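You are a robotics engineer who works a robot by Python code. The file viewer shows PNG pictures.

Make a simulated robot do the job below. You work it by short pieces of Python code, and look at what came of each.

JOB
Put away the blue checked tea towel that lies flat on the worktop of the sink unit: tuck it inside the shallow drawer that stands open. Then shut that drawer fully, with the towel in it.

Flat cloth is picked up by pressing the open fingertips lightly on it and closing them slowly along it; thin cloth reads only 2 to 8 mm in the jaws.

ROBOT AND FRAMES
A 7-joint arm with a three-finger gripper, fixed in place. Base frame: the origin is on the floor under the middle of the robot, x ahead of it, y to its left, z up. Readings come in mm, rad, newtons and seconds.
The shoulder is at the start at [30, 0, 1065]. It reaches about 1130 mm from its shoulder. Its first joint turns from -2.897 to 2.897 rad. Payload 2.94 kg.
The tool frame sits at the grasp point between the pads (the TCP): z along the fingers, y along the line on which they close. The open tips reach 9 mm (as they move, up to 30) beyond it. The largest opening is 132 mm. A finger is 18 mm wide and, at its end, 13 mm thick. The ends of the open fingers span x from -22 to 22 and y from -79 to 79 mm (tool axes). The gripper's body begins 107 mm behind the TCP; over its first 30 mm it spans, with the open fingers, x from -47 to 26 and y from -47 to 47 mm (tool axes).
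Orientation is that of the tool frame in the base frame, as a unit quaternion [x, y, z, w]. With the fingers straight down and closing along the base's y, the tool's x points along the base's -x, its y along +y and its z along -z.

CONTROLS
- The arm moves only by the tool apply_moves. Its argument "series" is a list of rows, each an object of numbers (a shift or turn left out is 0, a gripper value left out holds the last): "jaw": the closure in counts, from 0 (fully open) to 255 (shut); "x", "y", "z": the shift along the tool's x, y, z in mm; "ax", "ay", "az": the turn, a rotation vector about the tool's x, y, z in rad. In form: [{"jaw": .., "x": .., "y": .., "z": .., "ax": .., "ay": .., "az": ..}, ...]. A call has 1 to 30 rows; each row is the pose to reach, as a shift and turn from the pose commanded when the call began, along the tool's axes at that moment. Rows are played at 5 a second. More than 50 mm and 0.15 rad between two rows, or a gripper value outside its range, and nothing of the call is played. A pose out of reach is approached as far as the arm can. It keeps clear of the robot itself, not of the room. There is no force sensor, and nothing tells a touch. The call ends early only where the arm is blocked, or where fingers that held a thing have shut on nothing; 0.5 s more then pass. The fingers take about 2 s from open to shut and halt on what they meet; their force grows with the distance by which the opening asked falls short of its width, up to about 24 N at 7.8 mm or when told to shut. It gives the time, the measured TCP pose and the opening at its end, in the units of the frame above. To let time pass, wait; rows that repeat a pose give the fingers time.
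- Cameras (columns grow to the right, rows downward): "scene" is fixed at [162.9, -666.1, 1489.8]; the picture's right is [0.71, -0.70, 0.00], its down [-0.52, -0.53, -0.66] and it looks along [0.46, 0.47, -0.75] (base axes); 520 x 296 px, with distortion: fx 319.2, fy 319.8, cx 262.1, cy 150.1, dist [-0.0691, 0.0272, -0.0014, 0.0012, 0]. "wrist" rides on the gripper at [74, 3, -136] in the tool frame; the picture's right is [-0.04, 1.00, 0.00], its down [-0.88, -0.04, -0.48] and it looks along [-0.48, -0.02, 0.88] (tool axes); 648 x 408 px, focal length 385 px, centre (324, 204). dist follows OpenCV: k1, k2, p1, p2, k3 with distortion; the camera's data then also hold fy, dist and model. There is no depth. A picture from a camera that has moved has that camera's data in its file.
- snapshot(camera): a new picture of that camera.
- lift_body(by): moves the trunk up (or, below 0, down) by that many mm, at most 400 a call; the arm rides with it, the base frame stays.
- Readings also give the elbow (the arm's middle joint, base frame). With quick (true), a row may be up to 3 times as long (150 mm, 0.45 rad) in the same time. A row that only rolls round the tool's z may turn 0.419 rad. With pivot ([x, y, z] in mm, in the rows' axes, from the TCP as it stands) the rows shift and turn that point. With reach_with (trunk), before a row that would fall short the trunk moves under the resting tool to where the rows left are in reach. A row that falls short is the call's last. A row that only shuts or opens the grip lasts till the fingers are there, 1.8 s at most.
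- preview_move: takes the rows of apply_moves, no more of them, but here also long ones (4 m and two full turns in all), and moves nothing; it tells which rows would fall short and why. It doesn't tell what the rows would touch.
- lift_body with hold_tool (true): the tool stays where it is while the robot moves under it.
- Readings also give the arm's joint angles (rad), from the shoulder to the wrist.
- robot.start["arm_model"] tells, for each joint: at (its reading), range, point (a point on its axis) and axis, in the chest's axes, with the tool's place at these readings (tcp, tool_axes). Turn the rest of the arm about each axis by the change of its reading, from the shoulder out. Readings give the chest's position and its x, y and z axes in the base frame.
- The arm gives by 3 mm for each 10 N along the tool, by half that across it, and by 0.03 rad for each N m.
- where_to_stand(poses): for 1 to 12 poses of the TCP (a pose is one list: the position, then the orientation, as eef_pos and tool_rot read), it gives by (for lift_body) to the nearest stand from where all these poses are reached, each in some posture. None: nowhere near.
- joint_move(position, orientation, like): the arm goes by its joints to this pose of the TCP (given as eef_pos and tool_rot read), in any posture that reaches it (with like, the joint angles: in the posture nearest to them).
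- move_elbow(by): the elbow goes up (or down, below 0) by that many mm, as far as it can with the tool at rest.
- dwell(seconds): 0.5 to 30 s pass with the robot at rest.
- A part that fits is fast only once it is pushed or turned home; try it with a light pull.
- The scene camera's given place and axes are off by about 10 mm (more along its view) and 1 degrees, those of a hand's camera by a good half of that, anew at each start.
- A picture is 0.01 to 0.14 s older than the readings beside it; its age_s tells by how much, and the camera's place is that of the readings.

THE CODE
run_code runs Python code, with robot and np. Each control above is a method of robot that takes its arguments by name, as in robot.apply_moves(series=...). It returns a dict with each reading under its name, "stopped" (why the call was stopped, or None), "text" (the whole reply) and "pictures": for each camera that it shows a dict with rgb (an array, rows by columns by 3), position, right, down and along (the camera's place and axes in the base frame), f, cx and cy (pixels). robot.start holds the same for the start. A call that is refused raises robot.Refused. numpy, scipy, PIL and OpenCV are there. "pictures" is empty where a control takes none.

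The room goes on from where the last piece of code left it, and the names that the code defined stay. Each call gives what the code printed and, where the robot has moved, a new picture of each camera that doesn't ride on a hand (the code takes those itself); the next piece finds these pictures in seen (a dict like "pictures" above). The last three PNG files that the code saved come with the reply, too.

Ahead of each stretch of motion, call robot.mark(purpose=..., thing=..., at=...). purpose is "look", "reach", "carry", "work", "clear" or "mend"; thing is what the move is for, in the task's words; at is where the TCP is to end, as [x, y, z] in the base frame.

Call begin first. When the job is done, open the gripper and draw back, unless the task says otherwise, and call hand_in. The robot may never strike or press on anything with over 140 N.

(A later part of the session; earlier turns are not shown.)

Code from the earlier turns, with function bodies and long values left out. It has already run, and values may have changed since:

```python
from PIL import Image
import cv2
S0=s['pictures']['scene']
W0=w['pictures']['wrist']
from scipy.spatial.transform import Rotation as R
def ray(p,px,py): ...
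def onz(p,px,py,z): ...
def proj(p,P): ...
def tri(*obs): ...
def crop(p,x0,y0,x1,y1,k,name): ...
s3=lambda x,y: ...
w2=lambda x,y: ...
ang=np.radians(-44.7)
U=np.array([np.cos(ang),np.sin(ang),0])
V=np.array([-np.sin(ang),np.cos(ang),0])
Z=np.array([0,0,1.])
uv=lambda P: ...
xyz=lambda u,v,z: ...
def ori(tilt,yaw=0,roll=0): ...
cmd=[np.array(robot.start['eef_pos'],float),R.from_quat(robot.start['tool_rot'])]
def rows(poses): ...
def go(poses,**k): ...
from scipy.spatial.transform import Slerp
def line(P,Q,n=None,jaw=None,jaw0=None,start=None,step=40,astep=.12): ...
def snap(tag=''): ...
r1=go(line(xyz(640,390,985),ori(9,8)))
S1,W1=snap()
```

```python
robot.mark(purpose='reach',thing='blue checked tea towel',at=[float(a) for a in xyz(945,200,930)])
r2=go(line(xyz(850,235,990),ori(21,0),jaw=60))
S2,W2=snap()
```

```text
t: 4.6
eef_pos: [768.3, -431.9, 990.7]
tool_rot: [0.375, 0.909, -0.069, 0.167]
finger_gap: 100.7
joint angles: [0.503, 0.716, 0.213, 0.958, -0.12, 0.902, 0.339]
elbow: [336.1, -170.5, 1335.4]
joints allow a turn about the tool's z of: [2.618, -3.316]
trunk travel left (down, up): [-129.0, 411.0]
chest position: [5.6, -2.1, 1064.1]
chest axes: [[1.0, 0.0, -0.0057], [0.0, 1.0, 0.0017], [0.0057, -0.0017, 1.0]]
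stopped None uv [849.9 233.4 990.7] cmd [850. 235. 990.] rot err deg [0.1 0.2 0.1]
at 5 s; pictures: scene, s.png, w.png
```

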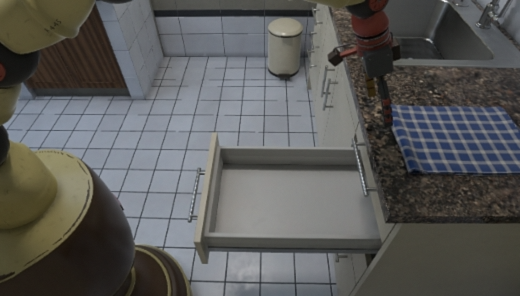

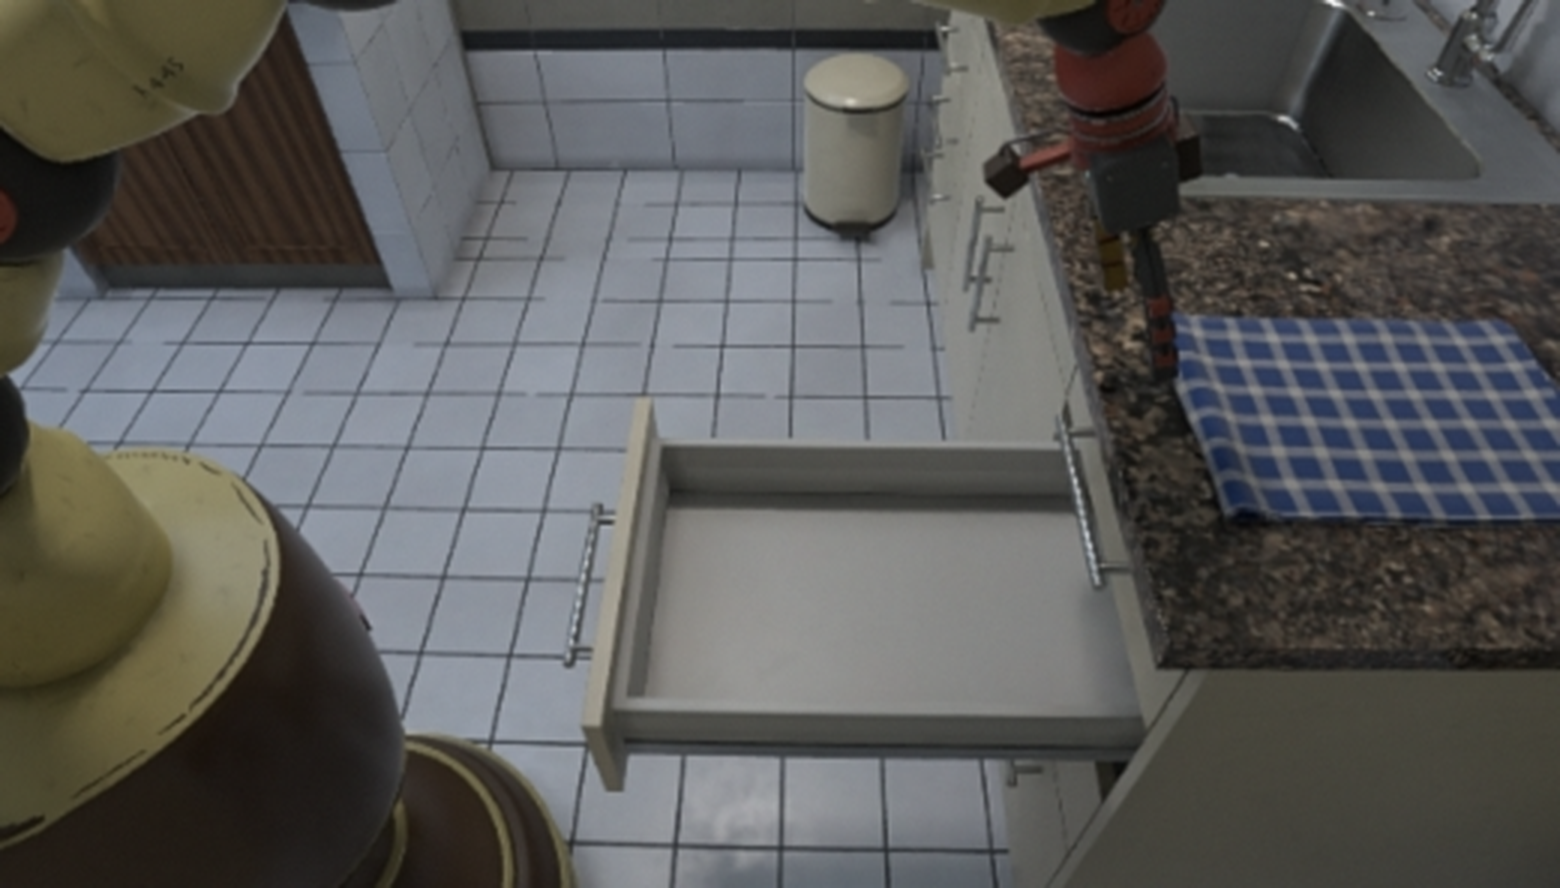

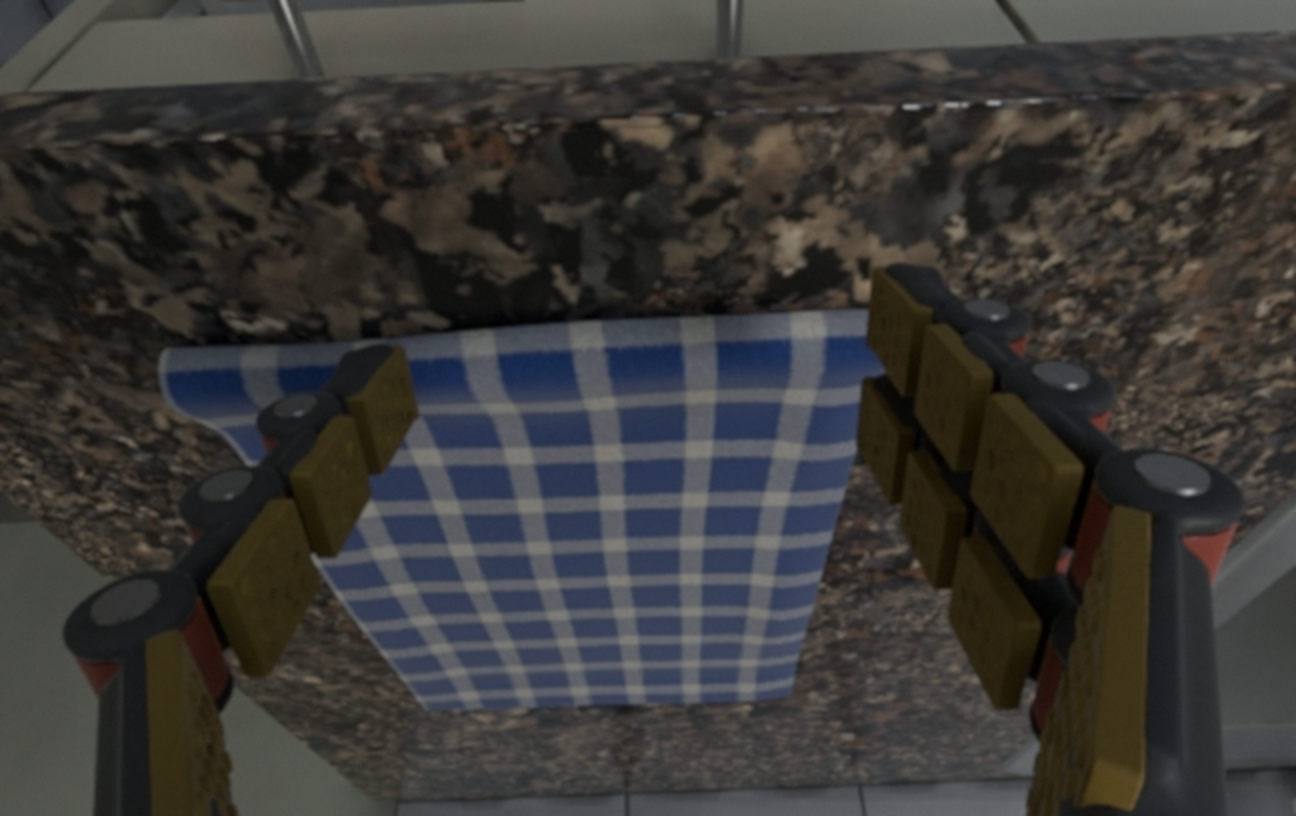

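```python
def projN(p,P):
    P=np.asarray(P,float)-p['position']
    c=np.stack([P@p['right'],P@p['down'],P@p['along']],-1)
    x=c[...,0]/c[...,2];y=c[...,1]/c[...,2]
    if 'dist' in p:
        k1,k2,p1,p2,k3=p['dist'];r=x*x+y*y;g=1+k1*r+k2*r*r
        x,y=x*g+2*p1*x*y+p2*(r+2*x*x),y*g+p1*(r+2*y*y)+2*p2*x*y
    return np.stack([p['f']*x+p['cx'],p.get('fy',p['f'])*y+p['cy']],-1)
def rect(p,z,u0=830,u1=1300,v0=-60,v1=560,s=1.):
    uu,vv=np.meshgrid(np.arange(u0,u1,s),np.arange(v1,v0,-s))
    P=uu[...,None]*U+vv[...,None]*V+z*Z
    m=projN(p,P).astype(np.float32)
    return cv2.remap(p['rgb'],m[...,0],m[...,1],cv2.INTER_CUBIC)
ims=[rect(p,900) for p in (S0,W1,W2)]
Image.fromarray(np.clip(np.hstack(ims)*1.5,0,255).astype(np.uint8)).save('a.png')
def match(pa,pb,z,h=16,sr=25,th=.75,st=20,blur=1.2,**k):
    k={**dict(u0=830,u1=1300,v0=-60,v1=560),**k}
    A,B=[cv2.GaussianBlur(cv2.cvtColor(rect(p,z,**k),cv2.COLOR_RGB2GRAY).astype(np.float32),(0,0),blur) for p in (pa,pb)]
    out=[]
    for y in range(h+sr,A.shape[0]-h-sr,st):
        for x in range(h+sr,A.shape[1]-h-sr,st):
            T=A[y-h:y+h+1,x-h:x+h+1]
            if T.min()<2 or T.std()<5: continue
            c=cv2.matchTemplate(B[y-h-sr:y+h+sr+1,x-h-sr:x+h+sr+1],T,cv2.TM_CCOEFF_NORMED)
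            j,i=np.unravel_index(c.argmax(),c.shape)
            if c[j,i]<th or min(i,j)==0 or max(i,j)==2*sr: continue
            dx=i-sr+.5*(c[j,i-1]-c[j,i+1])/(c[j,i-1]-2*c[j,i]+c[j,i+1]);dy=j-sr+.5*(c[j-1,i]-c[j+1,i])/(c[j-1,i]-2*c[j,i]+c[j+1,i])
            u,v=k['u0']+x,k['v1']-y
            out.append((u,v,dx,-dy,c[j,i],projN(pa,xyz(u,v,z)),projN(pb,xyz(u+dx,v-dy,z))))
    return out
m21=match(W2,W1,900,u0=810)
for m in m21:
    P,e=tri((W2,*m[5]),(W1,*m[6]));print(np.array(m[:4]),round(float(m[4]),2),uv(P),e)
m2s=match(W2,S0,900,u0=810,blur=2,sr=22,th=.8,st=25)
for m in m2s: print(np.array(m[:4]),round(float(m[4]),2),end='; ')
```

```text
992.7 241.  865.9] [2.3, 2.3]
[971.  239.    9.5  -9.3] 0.97 [955.2 238.7 912.4] [0.3, 0.3]
[1051.   239.   -14.   -22.3] 0.8 [993.9 235.4 926. ] [7.8, 7.8]
[851.  219.    8.   -6.6] 0.93 [845.3 219.8 909.2] [0.0, 0.0]
[871.  219.    7.9  -6.7] 0.97 [864.2 219.8 909.3] [0.1, 0.1]
[891.  219.    7.5  -6.6] 0.96 [883.4 219.7 909.1] [0.2, 0.2]
[911.  219.   10.9  24.5] 0.89 [937.1 226.4 883.3] [12.1, 12.1]
[931.  219.   14.2  23.1] 0.96 [958.6 226.3 884.5] [12.2, 12.2]
[971. 219.  10.  -9.] 0.97 [955.5 220.  912.3] [0.1, 0.1]
[991.  219.    6.8  -8.8] 0.85 [974.4 219.6 911.5] [0.8, 0.8]
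[1031.   219.     4.    16.7] 0.92 [1072.8  220.2  878.8] [5.9, 5.9]
[1051.   219.   -13.   -14.1] 0.78 [1011.3  218.2  917.3] [6.2, 6.2]
[891.  199.    8.2  -6.3] 0.88 [883.5 200.9 909.2] [0.1, 0.1]
[931.  199.   16.1 -15.4] 0.98 [909.7 202.5 919.9] [0.6, 0.6]
[971.  199.   10.3  -8.9] 0.96 [955.5 201.4 912.4] [0.0, 0.0]
[991.  199.    7.4  -8.4] 0.89 [974.8 200.9 911.4] [0.6, 0.6]
[1031.  199.    8.  -10.] 0.96 [1008.6  201.3  913.5] [0.8, 0.8]
[1051.   199.   -11.   -20.9] 0.76 [993.6 201.9 926.7] [7.5, 7.5]
[931.  179.   14.5  23.7] 0.96 [953.9 185.1 888.2] [13.3, 13.3]
[971.  179.   10.4  -8.8] 0.96 [955.5 182.7 912.4] [0.0, 0.0]
[991.  179.    8.8  -8.4] 0.96 [974.8 182.4 911.7] [0.3, 0.3]
[1031.   179.     9.    -0.2] 0.9 [1031.4  180.5  901.8] [2.2, 2.2]
[1051.   179.   -13.    23.9] 0.78 [1123.5  168.9  860.3] [4.1, 4.1]
[931.  159.   15.8  24.1] 0.93 [948.9 166.7 892.4] [14.2, 14.2]
[971.  159.   10.7  -8.6] 0.96 [955.6 164.1 912.4] [0.1, 0.1]
[991.  159.    9.7  -8.2] 0.98 [975.1 163.8 911.8] [0.0, 0.0]
[1031.  159.    9.   20.] 0.98 [1078.5  154.7  877.2] [9.4, 9.4]
[1051.   159.   -10.     7.9] 0.95 [1072.3  153.7  887. ] [0.2, 0.2]
[951.  139.  -19.8  16.1] 0.86 [983.3 124.6 871.8] [0.0, 0.0]
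[971.  139.   10.7  -8.7] 0.82 [955.3 145.4 912.6] [0.0, 0.0]
[991.  139.   10.2  -8.1] 0.96 [975.  145.1 911.9] [0.1, 0.1]
[1031.  139.   11.   14.] 1.0 [1062.   136.1  886.4] [8.0, 8.0]
[1051.  139.   -8.    4.] 0.79 [1060.9  135.3  893.2] [0.9, 0.9]
[851.  119.  -17.9 -11. ] 1.0 [848.6 107.2 893.3] [10.1, 10.1]
[871.  119.  -19.9 -18. ] 0.86 [860.3 110.6 901. ] [13.4, 13.4]
[971.  119.   10.3 -15.6] 0.82 [944.8 129.4 919. ] [2.5, 2.5]
[991.  119.    9.7 -14.6] 0.79 [963.6 129.3 918.5] [2.2, 2.2]
[1031.   119.    13.9   -6. ] 1.0 [1017.   126.2  910.5] [1.8, 1.8]
[1051.  119.   -6.   -5.] 0.83 [1035.1  122.2  906.7] [3.2, 3.2]
[891.  99.  -4. -21.] 0.82 [875.7 100.2 910.8] [9.1, 9.1]
[991.   99.  -14.1   0.2] 0.77 [993.7  93.1 894.6] [4.3, 4.3]
[1031.    99.    17.   -18.9] 1.0 [989.7 116.6 925.2] [1.5, 1.5]
[851.  79.  16.  15.] 1.0 [843.8 102.7 915.7] [9.8, 9.8]
[871.  79. -16.  20.] 0.79 [889.3  63.2 876.4] [3.6, 3.6]
[891.   79.  -22.9  15. ] 1.0 [916.   52.7 869.2] [1.0, 1.0]
[911.  79.  12. -24.] 1.0 [888.1  92.2 921. ] [5.3, 5.3]
[951.  79.  -6. -17.] 1.0 [930.9  83.6 911.5] [8.2, 8.2]
[1031.    79.   -24.2  -22.2] 0.85 [959.6 104.1 932.7] [14.0, 14.0]
[1051.    79.    -3.     2.1] 0.77 [1056.9   76.   896.4] [0.1, 0.1]
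[911.  59.  -8.  21.] 1.0 [925.4  53.2 886.6] [6.4, 6.4]
[931.   59.    6.1   8. ] 1.0 [928.9  67.3 903.7] [5.0, 5.0]
[971.   59.   -6.   -4.2] 1.0 [969.5  55.8 899.2] [3.5, 3.5]
[1011.    59.   -17.9  -14. ] 0.96 [979.4  67.6 913.3] [10.6, 10.6]
[1031.    59.     0.5  -20. ] 1.0 [985.9  78.7 923.8] [6.7, 6.7]
[1051.    59.    -3.   -15.9] 1.0 [1008.7   76.3  920.5] [6.2, 6.2]
[951.  39.  18.  15.] 0.79 [930.5  71.  919.5] [10.6, 10.6]
[971.   39.   19.1   7. ] 1.0 [951.2  65.5 917.8] [8.0, 8.0]
[1031.    19.     9.     2.3] 1.0 [1023.5   28.9  906.1] [3.6, 3.6]
[1173.   472.     1.7    0.5] 0.89; [1198.   472.    -4.8    0.1] 0.84; [948.  447.   19.9  20.8] 0.89; [973.  447.   20.2  20.3] 0.93; [1023.   447.    18.9    7.3] 0.87; [923.  422.   19.8  19.8] 0.96; [948.  422.   20.   19.6] 0.89; [873.  397.   19.2  19.9] 0.94; [898.  397.   19.2  19.6] 0.95; [923.  397.   19.2  19.5] 0.96; [848.  372.   19.8  19.3] 0.8; [873.  372.   18.9  19.9] 0.9; [898.  372.   18.8  19.9] 0.95; [923.  372.   19.1  20. ] 0.85; [848.  347.   19.2  19.5] 0.94; [873.  347.   18.4  19.8] 0.97; [898.  347.   18.8  20. ] 0.86; [1123.   347.    21.2   20.4] 0.97; [848.  322.   18.8  19.7] 0.9; [873.  322.   18.1  19.7] 0.94; [1198.   322.    20.7   20.6] 0.93; [1223.   322.    20.1   21.4] 0.91; [848.  297.   18.4  20. ] 0.8; [873.  297.   17.8  20.2] 0.97; [973.  297.   10.8 -12.1] 0.96; [998.  297.   11.3 -11.8] 0.95; [1123.   297.     8.5  -12.3] 0.91; [848.  272.   18.   19.6] 0.85; [873.  272.   17.5  19.8] 0.89; [898.  272.   15.7  20.9] 0.88; [923.  272.   14.9  -4.1] 0.91; [948.  272.   12.9  -7.4] 0.87; [973.  272.   13.5 -11.5] 0.98; [998.  272.   13.7 -11.6] 0.99; [1023.   272.    13.2  -11.8] 0.99; [1048.   272.    12.6  -12.4] 0.99; [1073.   272.    12.3  -12.5] 0.99; [1098.   272.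    11.7  -12.7] 0.99; [1123.   272.    11.2  -12.9] 0.97; [1148.   272.    11.6  -12.6] 0.97; [1173.   272.    12.1  -12.2] 0.99; [1198.   272.    13.5  -12.2] 0.99; [1223.   272.    12.   -11.8] 0.99; [1248.   272.    10.5  -10.3] 0.96; [848.  247.   17.4  20.4] 0.84; [873.  247.   17.   20.5] 0.93; [923.  247.   13.7  -3.7] 0.9; [948.  247.   14.   -7.3] 0.82; [973.  247.   13.9 -11.2] 1.0; [998.  247.   14.  -11.5] 0.99; [1048.   247.    13.   -11.7] 0.99; [1073.   247.    13.1  -12.2] 1.0; [1098.   247.    12.7  -12.4] 0.99; [1123.   247.    12.3  -12.3] 0.99; [1148.   247.    12.3  -12.2] 0.99; [1173.   247.    12.3  -12. ] 0.99; [1198.   247.    12.9  -11.9] 0.99; [1223.   247.    11.3  -11.4] 0.99; [1248.   247.     9.1   -9.5] 0.92; [848.  222.   16.8  21.1] 0.95; [873.  222.   16.9  20.4] 0.96; [898.  222.   15.1  21. ] 0.93; [923.  222.   14.7  -0.7] 0.85; [973.  222.   13.4 -10.3] 0.99; [998.  222.   13.7 -10.5] 0.99; [1023.   222.    13.3  -10.5] 0.99; [1048.   222.    13.3  -10.9] 0.99; [1073.   222.    13.3  -11.1] 0.99; [1098.   222.    13.1  -11.4] 0.99; [1123.   222.    12.8  -11.5] 0.99; [1148.   222.    13.   -11.4] 0.99; [1173.   222.    12.5  -11.2] 0.99; [1198.   222.    12.5  -11.3] 0.99; [1223.   222.    10.5  -11. ] 0.99; [848.  197.   16.8  21.1] 0.88; [873.  197.   16.5  21. ] 0.97; [923.  197.   14.8   1. ] 0.9; [973.  197.   12.2 -10.3] 0.99; [998.  197.   12.5 -10.5] 0.99; [1023.   197.    12.1  -10.3] 0.99; [1048.   197.    12.2  -10.7] 0.99; [1073.   197.    12.6  -10.8] 0.99; [1098.   197.    12.7  -11.3] 0.99; [1123.   197.    12.8  -11.4] 0.99; [1148.   197.    13.2  -11.3] 1.0; [1173.   197.    13.2  -11.1] 0.99; [1198.   197.    13.2  -11.1] 0.99; [848.  172.   16.3  21.5] 0.88; [873.  172.   16.3  21.2] 0.99; [923.  172.   13.7   3.6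] 0.87; [973.  172.   11.1  -9.8] 0.99; [998.  172.   11.2  -9.9] 0.99; [1023.   172.    11.    -9.9] 0.99; [1048.   172.    11.3  -10.2] 0.99; [1073.   172.    11.8  -10.5] 0.99; [1098.   172.    11.6  -10.9] 0.99; [1123.   172.    12.1  -11.1] 1.0; [1148.   172.    12.4  -11.5] 0.99; [1173.   172.    12.5  -11.2] 0.99; [1198.   172.    12.6  -11. ] 0.99; [898.  147.   14.9  21.1] 0.87; [973.  147.   11.2  -9.3] 0.95; [998.  147.   11.3  -8.5] 0.99; [1023.   147.    10.9   -8.3] 0.99; [1048.   147.    10.5   -8.6] 0.99; [1073.   147.    10.8   -9.1] 0.99; [1098.   147.    10.9   -9.4] 0.99; [1123.   147.    11.2   -9.7] 0.99; [1148.   147.    11.7   -9.8] 1.0; [1173.   147.    11.9   -9.7] 0.99; [1248.   147.    16.     4.1] 1.0; [998.  122.   15.6  -5.8] 0.85; [1023.   122.    12.9   -7.3] 0.96; [1048.   122.    12.6   -8. ] 0.97; [1073.   122.    12.5   -8.5] 0.98; [1098.   122.    12.2   -8.9] 0.98; [1123.   122.    12.3   -9.2] 0.98; [1148.   122.    12.9   -9.1] 0.98; [1223.   122.    21.    -7.8] 0.97; [1248.  122.   12.   21.] 1.0; [1248.   97.  -12.    1.] 1.0; [1198.   72.   20.   -5.] 1.0; [1198.    47.    17.9   15.6] 1.0; [1223.    47.   -17.1   -6. ] 1.0; [1173.    22.    12.1  -18. ] 0.82; [1198.    22.    -3.     0.3] 1.0; [1098.    -3.     2.2  -20.4] 0.83; [1198.    -3.    -7.    15.9] 1.0;
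at 5 s; pictures: a.png
```

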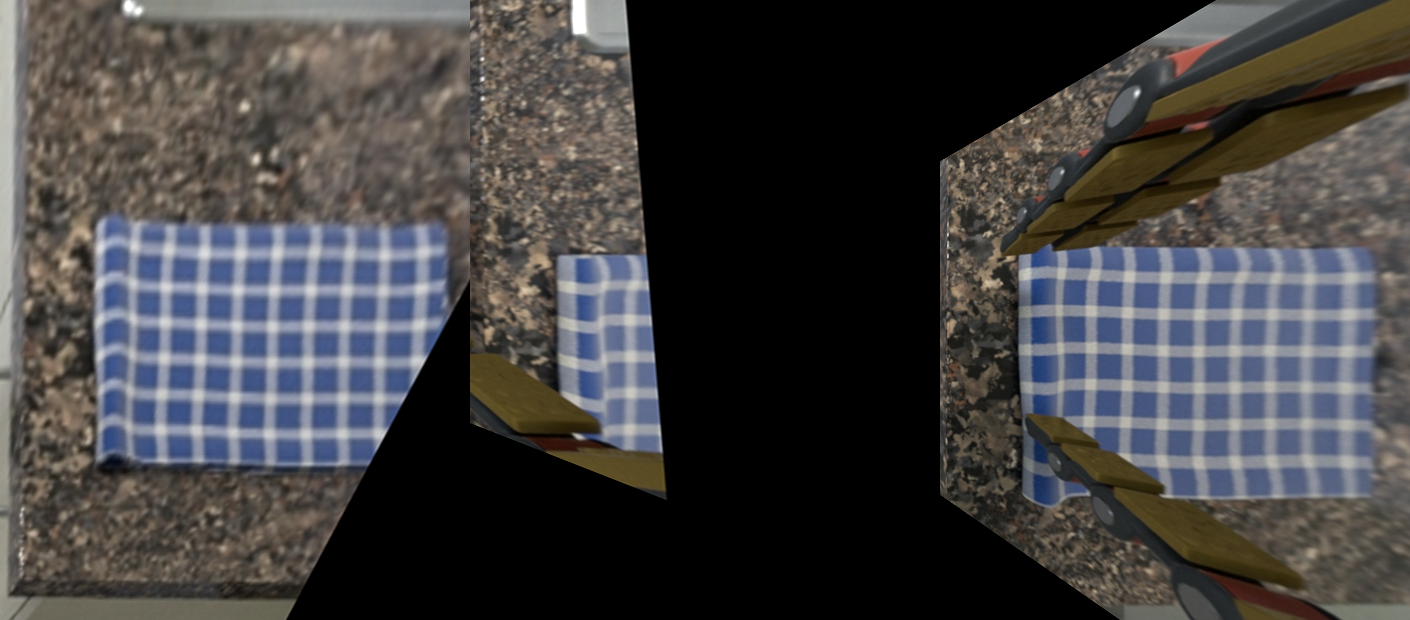

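```python
from scipy.optimize import least_squares
def toolpose(r): return np.array(r['eef_pos'],float),R.from_quat(r['tool_rot'])
def camR(p): return np.c_[p['right'],p['down'],p['along']]
def corr(p,x):
    M=camR(p);q=dict(p);q['position']=p['position']+M@x[:3];M=M@R.from_rotvec(x[3:6]).as_matrix()
    q['right'],q['down'],q['along']=M.T;return q
def intool(W,r):
    p,q=toolpose(r);o=dict(W);o['position']=q.inv().apply(W['position']-p)
    for k in('right','down','along'):o[k]=q.inv().apply(W[k])
    return o
WT=intool(W1,r1);print(WT['position'],intool(W2,r2)['position'])
g21=[m for m in m21 if m[4]>.85 and abs(m[2]-7.5)<3 and abs(m[3]+7)<2.5 and m[0]>860 and (m[0]<895 or m[1]>335) and m[0]<1000 and m[1]<480]
g2s=[m for m in m2s if m[4]>.85 and abs(m[2]-18.5)<3.5 and abs(m[3]-20.3)<1.5 and m[0]>860 and (m[0]<890 or m[1]>320)]
print(len(g21),len(g2s))
tips0=[((9,-66,9),(312,376)),((-9,-66,9),(332,448)),((22,66,9),(972,286)),((4,66,9),(959,367)),((-4,66,9),(952,403)),((-22,66,9),(941,472))]
print([ (projN(WT,np.array(P))-w2(*a)) for P,a in tips0])
free=[[('S',s3(1059,417)),(1,w2(413,472))],[('S',s3(1098,586)),(1,w2(21,449))],[('S',s3(972,330)),(0,w2(509,605))],[('S',s3(988,236)),(0,w2(478,768))],[('S',s3(966,290)),(0,w2(585,653)),(1,w2(1114,294))][:2],
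 [(0,w2(559,453)),(1,w2(921,171))],[(0,w2(314,270)),(1,w2(615,143))],[(0,w2(753,592)),(1,w2(1210,199))],[('S',s3(972,330)),(1,w2(1114,294))][:0]]
free=[f for f in free if f]
Ws={0:W0,1:W1,2:W2}
planar=[(2,1,g21,1.),(2,'S',g2s,1.)]
def res(x,show=False):
    C={k:corr(w,x[:6]) for k,w in Ws.items()};C['S']=corr(S0,x[6:12]);z=x[12];out={}
    for a,b,g,wt in planar:
        out[f'pl{a}{b}']=np.concatenate([(onz(C[a],*m[5],z)-onz(C[b],*m[6],z))[:2]*wt for m in g])
    T=corr(WT,x[:6]);out['tips']=np.concatenate([(projN(T,np.array(P))-w2(*a))/2.5 for P,a in tips0])
    o=[]
    for f in free:
        P,e=tri(*[(C[k],*a) for k,a in f]);o+=[(projN(C[k],P)-a)/1. for k,a in f]
    out['free']=np.concatenate(o)
    out['prior']=np.r_[x[:3]/4,x[3:6]/.008,x[6:9]/10,x[9:12]/.015]
    if show:
        for k,v in out.items():print(k,round(float(np.sqrt((v**2).mean())),2),v if k in('tips','free','prior') else '')
    return np.concatenate(list(out.values()))
sol=least_squares(res,np.r_[np.zeros(12),909],loss='soft_l1',x_scale=np.r_[[1]*3,[.003]*3,[1]*3,[.003]*3,1]);X=sol.x
res(X,True);print(X[:3],np.degrees(X[3:6]),X[6:9],np.degrees(X[9:12]),X[12],np.sqrt(np.diag(np.linalg.inv(sol.jac.T@sol.jac)))[12])
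crop(W2,120,120,520,300,4,'a.png')
```

```text
[  74.7    3.2 -136.3] [  73.7    2.5 -135.1]
20 22
[array([ 8.8, -4.3]), array([ 8.5, -3.2]), array([ 2.7, -2. ]), array([ 2.2, -1.1]), array([ 2.9, -2.1]), array([ 2.4, -1.1])]
pl21 0.48 
pl2S 0.4 
tips 0.46 [ 0.5 -0.8  0.6 -0.2 -0.2  0.1 -0.4  0.6 -0.2  0.2 -0.5  0.6]
free 0.49 [ 0.1 -0.1 -0.1 -0.6  0.3 -0.2 -0.3 -0.9  0.1 -0.1 -0.  -0.3  0.2 -0.4
 -0.1 -1.4  0.  -0.  -0.  -0.1 -0.5 -1.1  1.1  0.7 -0.2 -0.4  0.3  0.2
 -0.2 -0.4  0.4  0.2]
prior 0.55 [ 0.2 -0.6  0.5 -0.8  1.  -0.  -0.4  0.5  0.4 -0.3 -0.7 -0.4]
[ 0.8 -2.2  2. ] [-0.4  0.4 -0. ] [-4.   4.8  4.3] [-0.3 -0.6 -0.4] 906.4013906740352 1.3592532899412773
at 5 s; pictures: a.png
```

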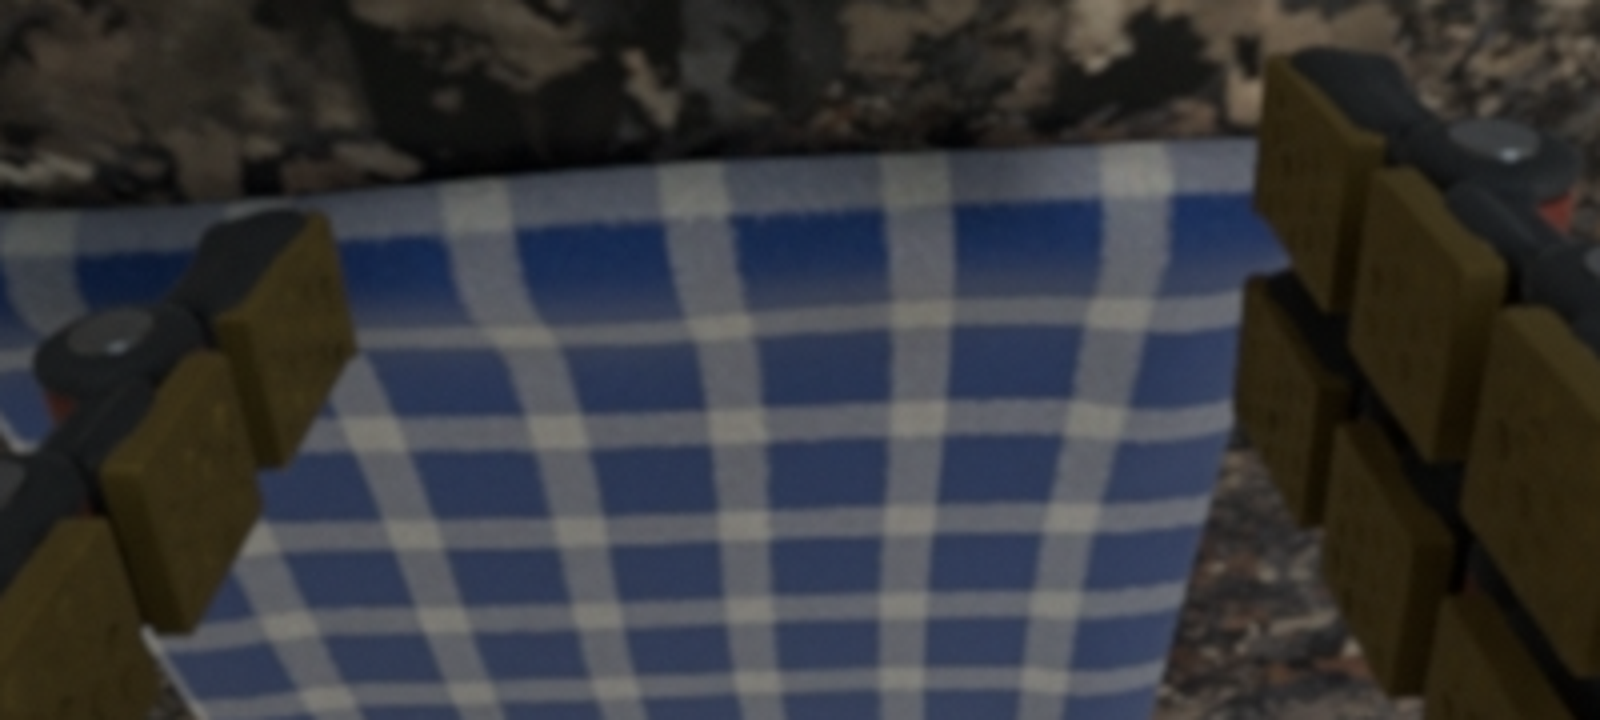

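```python
cS=lambda p:corr(p,X[6:12]);cW=lambda p:corr(p,X[:6])
T=cW(WT)
def tipfit(px,gap):
    xs=[9,-9,22,4,-4,-22];sg=[-1,-1,1,1,1,1]
    off=[projN(T,np.array(P))-w2(*a) for P,a in tips0]
    f=lambda a:np.concatenate([projN(T,np.array([x,s*a[0]/2,a[1]]))-o-w2(*p) for x,s,p,o in zip(xs,sg,px,off) if p is not None])
    s=least_squares(f,[gap,20]);return s.x,s.fun
print(tipfit([(403,348),(418,414),(876,268),(866,340),(863,380),(856,445)],100.7))
def onplane(p,px,n,d):
    o,v=ray(p,*px);return o+v*(d-o@n)/(v@n)
ex=np.array([1.,0,0])
print('joints open',[onplane(T,w2(*a),ex,x) for a,x in [((176,445),9.5),((76,540),9.5),((1113,335),22.5),((1227,413),22.5)]])
print('joints 100',[onplane(T,w2(*a),ex,x) for a,x in [((295,405),9.5),((226,485),9.5),((125,600),9.5),((985,311),22.5),((1060,376),22.5),((1172,474),22.5)]])
Sc=cS(S0);W1c=cW(W1);W2c=cW(W2);W0c=cW(W0)
print('towel',[uv(onz(W2c,*w2(*a),z)) for a,z in [((160,350),916),((870,310),916),((425,710),910),((792,696),910),((540,403),914),((520,455),910)]])
print('top edge',[uv(onz(W2c,*w2(*a),906)) for a in [(30,150),(930,106),(1250,90)]],[uv(onz(Sc,*s3(*a),906)) for a in [(1168,648),(985,0),(1550,652)]])
for n,a,b in [('handle far',(1059,417),(413,472)),('handle near',(1098,586),(21,449))]:
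    P,e=tri((Sc,*s3(*a)),(W1c,*w2(*b)));print(n,uv(P),e)
for f in free[5:]:
    P,e=tri(*[(cW(Ws[k]),*a) for k,a in f]);print(uv(P),e)
b6=lambda x,y:(170+(x+.5)/6-.5,110+(y+.5)/6-.5)
for z in (620,640,660,680,700,720,740):
    print(z,'far wall top inner S',uv(onz(Sc,*b6(800,237),z))[1].round(),'W1',uv(onz(W1c,*w2(536,150),z))[1].round(),'W0',uv(onz(W0c,*w2(100,180),z))[1].round(),
      '| near wall top inner S',uv(onz(Sc,*b6(1200,750),z))[1].round(),'W1',uv(onz(W1c,*w2(40,335),z))[1].round(),'| floor far S',uv(onz(Sc,*b6(800,328),z))[1].round(),'floor near W1',uv(onz(W1c,*w2(80,190),z))[1].round())
```

```text
(array([101.1,  22.2]), array([ 0.6, -0.5,  0.2,  0.8, -0.6, -0.3,  0.8,  1.8,  0. , -1.1,  0.5,
       -0.7]))
joints open [array([  9.5, -79.2, -19.5]), array([  9.5, -79.7, -45.5]), array([ 22.5,  79.4, -17.2]), array([ 22.5,  80.5, -43.7])]
joints 100 [array([  9.5, -63.9,  -6.2]), array([  9.5, -64.3, -32.6]), array([  9.5, -64.9, -58.5]), array([22.5, 63.3, -4.8]), array([ 22.5,  64.1, -31.1]), array([ 22.5,  64.9, -57.5])]
towel [array([897.5,  83.3, 916. ]), array([893.8, 302.3, 916. ]), array([1235.4,   77. ,  910. ]), array([1235. ,  315.2,  910. ]), array([932.4, 196.3, 914. ]), array([966.7, 183.4, 910. ])]
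top edge [array([834.5,  78.9, 906. ]), array([834.2, 308.6, 906. ]), array([834. , 388.4, 906. ])] [array([833.4, -29. , 906. ]), array([830.6, 986.9, 906. ]), array([1102.2,  -32. ,  906. ])]
handle far [834.1 288.2 800.3] [0.6, 0.6]
handle near [834.3  90.7 801.5] [1.0, 1.0]
[862.3 769.9 172.1] [3.3, 3.3]
[868.5 386.  158.3] [0.9, 0.9]
[ 865.1 1160.8  159.1] [1.4, 1.4]
620 far wall top inner S 404.0 W1 334.0 W0 316.0 | near wall top inner S 71.0 W1 -26.0 | floor far S 334.0 floor near W1 41.0
640 far wall top inner S 387.0 W1 336.0 W0 323.0 | near wall top inner S 61.0 W1 -9.0 | floor far S 318.0 floor near W1 55.0
660 far wall top inner S 369.0 W1 338.0 W0 330.0 | near wall top inner S 51.0 W1 7.0 | floor far S 302.0 floor near W1 69.0
680 far wall top inner S 351.0 W1 339.0 W0 338.0 | near wall top inner S 41.0 W1 24.0 | floor far S 286.0 floor near W1 83.0
700 far wall top inner S 333.0 W1 341.0 W0 345.0 | near wall top inner S 31.0 W1 41.0 | floor far S 270.0 floor near W1 97.0
720 far wall top inner S 316.0 W1 343.0 W0 352.0 | near wall top inner S 21.0 W1 58.0 | floor far S 254.0 floor near W1 111.0
740 far wall top inner S 298.0 W1 345.0 W0 360.0 | near wall top inner S 11.0 W1 74.0 | floor far S 238.0 floor near W1 125.0
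at 5 s; pictures: none, as the robot has not moved
```

```python
gapof=lambda j:132*(1-j/255)
ext=lambda g:-30+np.sqrt(3600-(g/2-20.4)**2)
def tcp_for(u,v,zlow,Q,jaw):
    g=gapof(jaw);e=ext(g)
    c=Q.apply([0,0,e]);lows=[Q.apply(p)[2] for p in([9,-g/2-5,e],[-9,-g/2-5,e],[22,g/2+5,e],[-22,g/2+5,e])]
    P=xyz(u,v,0)-c;P[2]=zlow-min(lows);return P
for t in (14,16,18,20):
    Q=ori(t,0,1.8)
    print(t,[Q.apply(p)[2].round(1) for p in([9,-55,22],[22,55,22])])
    ps=[(tcp_for(940,196,940,Q,60),Q),(tcp_for(945,196,907,Q,60),Q),(tcp_for(945,196,900,Q,60),Q)]
    print(robot.preview_move(series=rows(ps))['text'])
print('front inner',uv(onz(Sc,*b6(236,735),692)),uv(onz(Sc,*b6(303,233),692)),uv(onz(Sc,*b6(318,322),613)))
print('back',uv(onz(W1c,*w2(140,368),613)),uv(onz(W1c,*w2(500,392),613)))
for n,p,v in [('panel top near outer',(146,793),-10),('panel top near inner',(184,793),-10),('panel low near',(192,921),-10),('panel top far',(254,131),386),('handle near',(117,668),90),('handle far',(176,350),288)]:
    print(n,uv(onplane(Sc,b6(*p),V,v)))
```

```text
14 [np.float64(-25.2), np.float64(-24.9)]
would fall short: row 1, 2, 3 (row 1: the arm is stretched; short by 12.0 mm and 0.017 rad; no clear posture reaches the last pose from here; it does with the tool turned by [0.0, -0.524, 0.07] rad about the base axes; with reach_with the robot looks for a place from which the rows are in reach)
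16 [np.float64(-25.3), np.float64(-25.5)]
every row is in reach
18 [np.float64(-25.4), np.float64(-26.0)]
every row is in reach
20 [np.float64(-25.5), np.float64(-26.5)]
every row is in reach
front inner [426.3  37.  692. ] [425.7 339.5 692. ] [426.3 340.2 613. ]
back [921.6  32.4 613. ] [919.1 307.1 613. ]
panel top near outer [399.  -10.  730.7]
panel top near inner [415.3 -10.  731.6]
panel low near [397.3 -10.  591. ]
panel top far [396.8 386.  724.6]
handle near [356.5  90.  654.3]
handle far [356.3 288.  651.6]
at 5 s; pictures: scene
```

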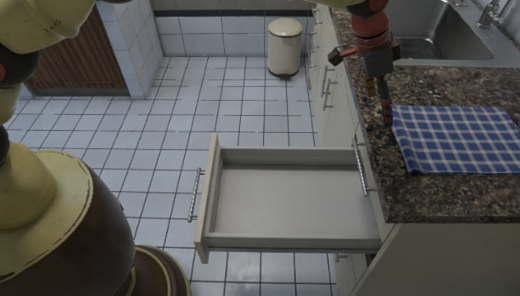

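```python
Qg=ori(19,0,2.2)
Pg=tcp_for(945,196,907,Qg,60)
robot.mark(purpose='reach',thing='blue checked tea towel',at=[float(a) for a in Pg])
a=line(tcp_for(938,198,940,Qg,60),Qg,step=32)
a+=[(tcp_for(944,196,924,Qg,60),Qg),(tcp_for(945,196,914,Qg,60),Qg),(tcp_for(945,196,909,Qg,60),Qg),(Pg,Qg)]
r3=go(a);S3,W3=snap()
crop(S3,360,80,480,190,8,'a.png')
```

```text
t: 6.5
eef_pos: [802.7, -523.1, 938.2]
tool_rot: [0.379, 0.91, -0.045, 0.161]
finger_gap: 102.2
joint angles: [0.588, 1.14, 0.03, 0.527, -0.028, 1.107, 0.209]
elbow: [383.4, -236.4, 1207.7]
joints allow a turn about the tool's z of: [2.793, -3.142]
trunk travel left (down, up): [-129.0, 411.0]
chest position: [5.9, -2.7, 1064.4]
chest axes: [[1.0, -0.0001, -0.0049], [0.0001, 1.0, 0.0021], [0.0049, -0.0021, 1.0]]
stopped None uv [938.5 192.8 938.2] cmd [937.9 195.2 932.8] rot err deg [-0.1 -0.1  0.2]
at 6 s; pictures: scene, s.png, w.png, a.png
```

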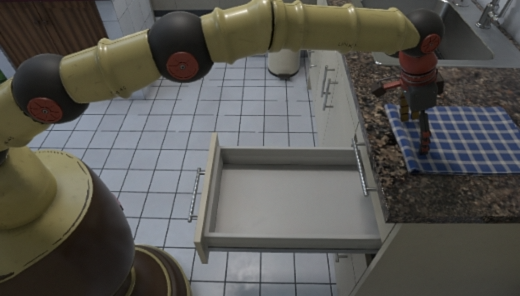

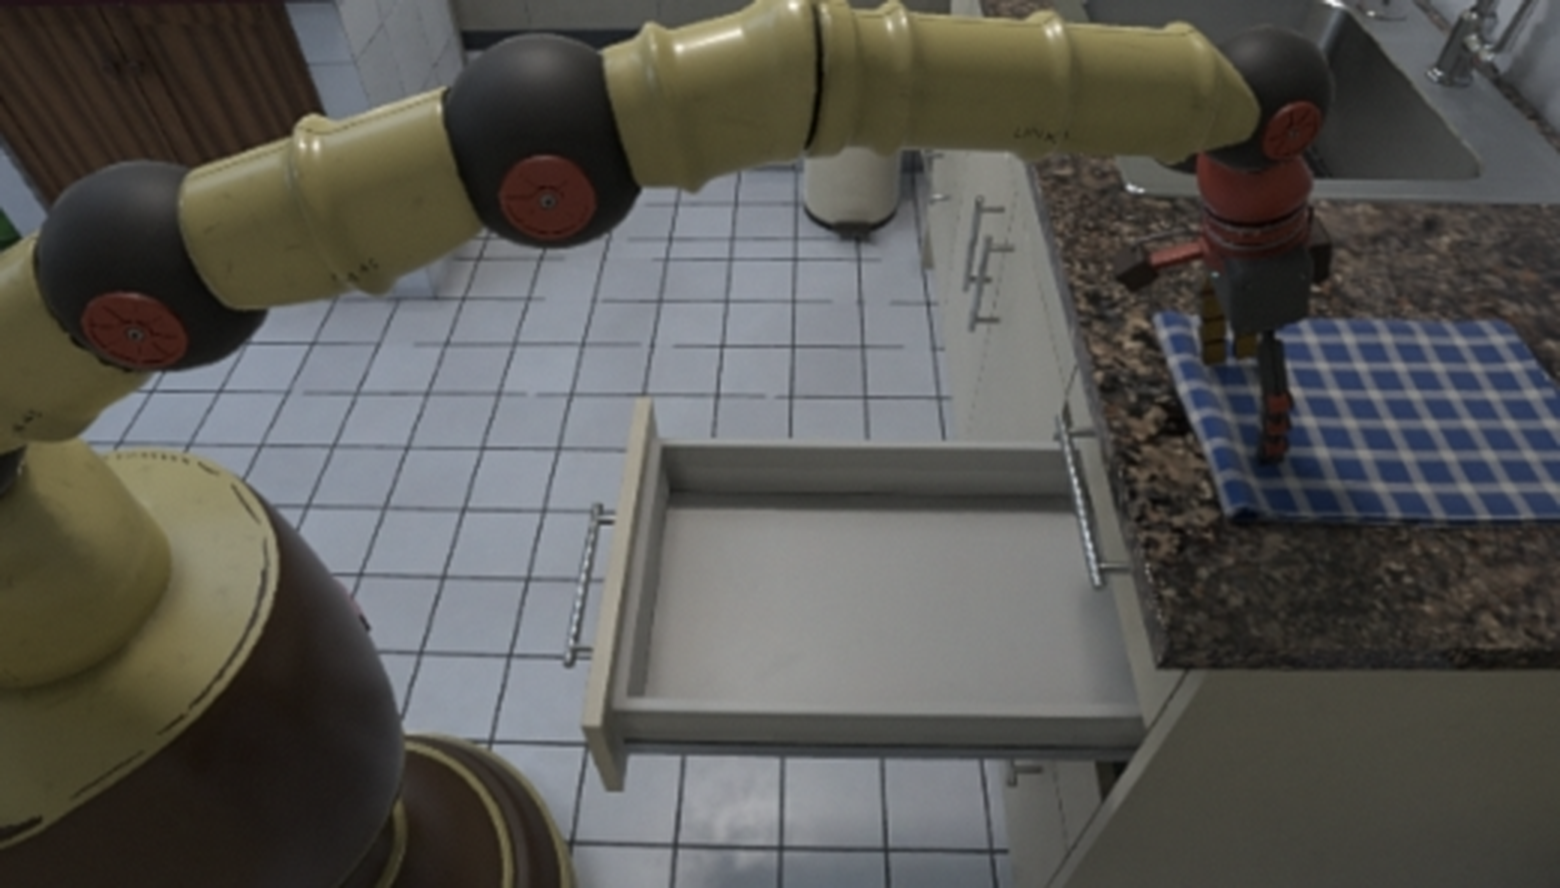

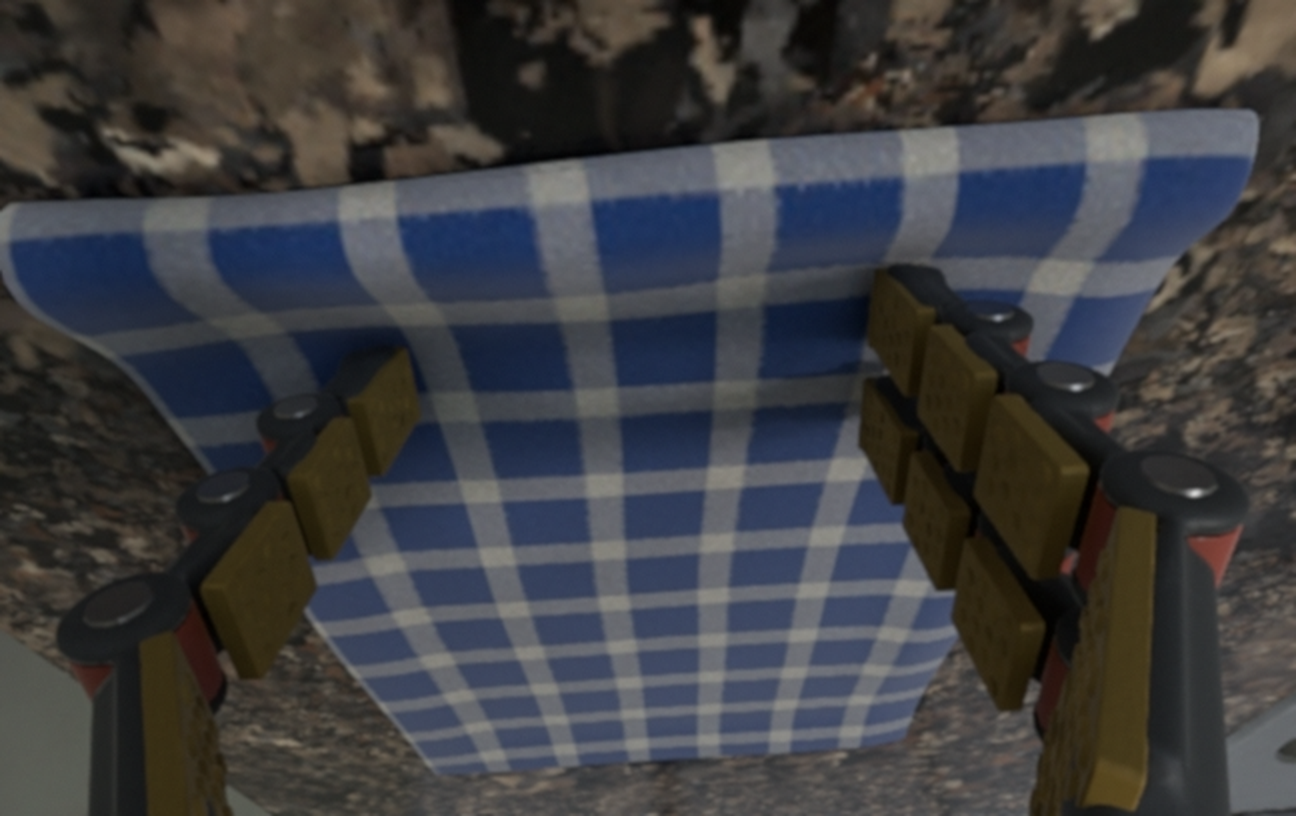

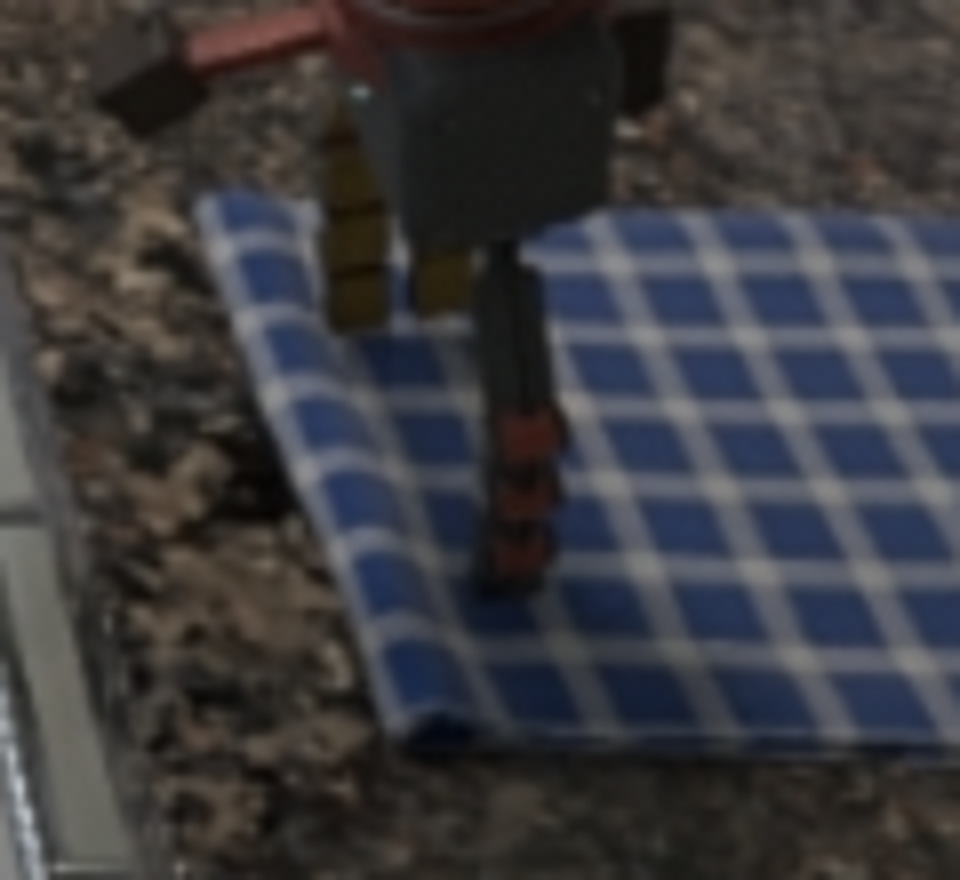

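```python
js=np.linspace(60,255,16)[1:]
a=[(tcp_for(945,196,908+1.0*i/14,Qg,j),Qg,j) for i,j in enumerate(js)]
a+=[a[-1]]
robot.mark(purpose='reach',thing='blue checked tea towel',at=[float(x) for x in a[-1][0]])
r4=go(a);S4,W4=snap()
crop(S4,360,80,480,190,8,'a.png')
```

```text
t: 12.6
eef_pos: [802.4, -521.3, 947.6]
tool_rot: [0.379, 0.91, -0.043, 0.161]
finger_gap: 10.0
joint angles: [0.59, 1.122, 0.033, 0.538, -0.023, 1.107, 0.208]
elbow: [378.2, -236.5, 1215.8]
joints allow a turn about the tool's z of: [2.793, -3.142]
trunk travel left (down, up): [-129.0, 411.0]
chest position: [6.0, -2.8, 1064.3]
chest axes: [[1.0, -0.0001, -0.0051], [0.0001, 1.0, 0.0023], [0.0051, -0.0023, 1.0]]
stopped None uv [937.  193.9 947.6] cmd [936.4 195.  940.9] rot err deg [-0.3 -0.   0.2]
at 13 s; pictures: scene, s.png, w.png, a.png
```

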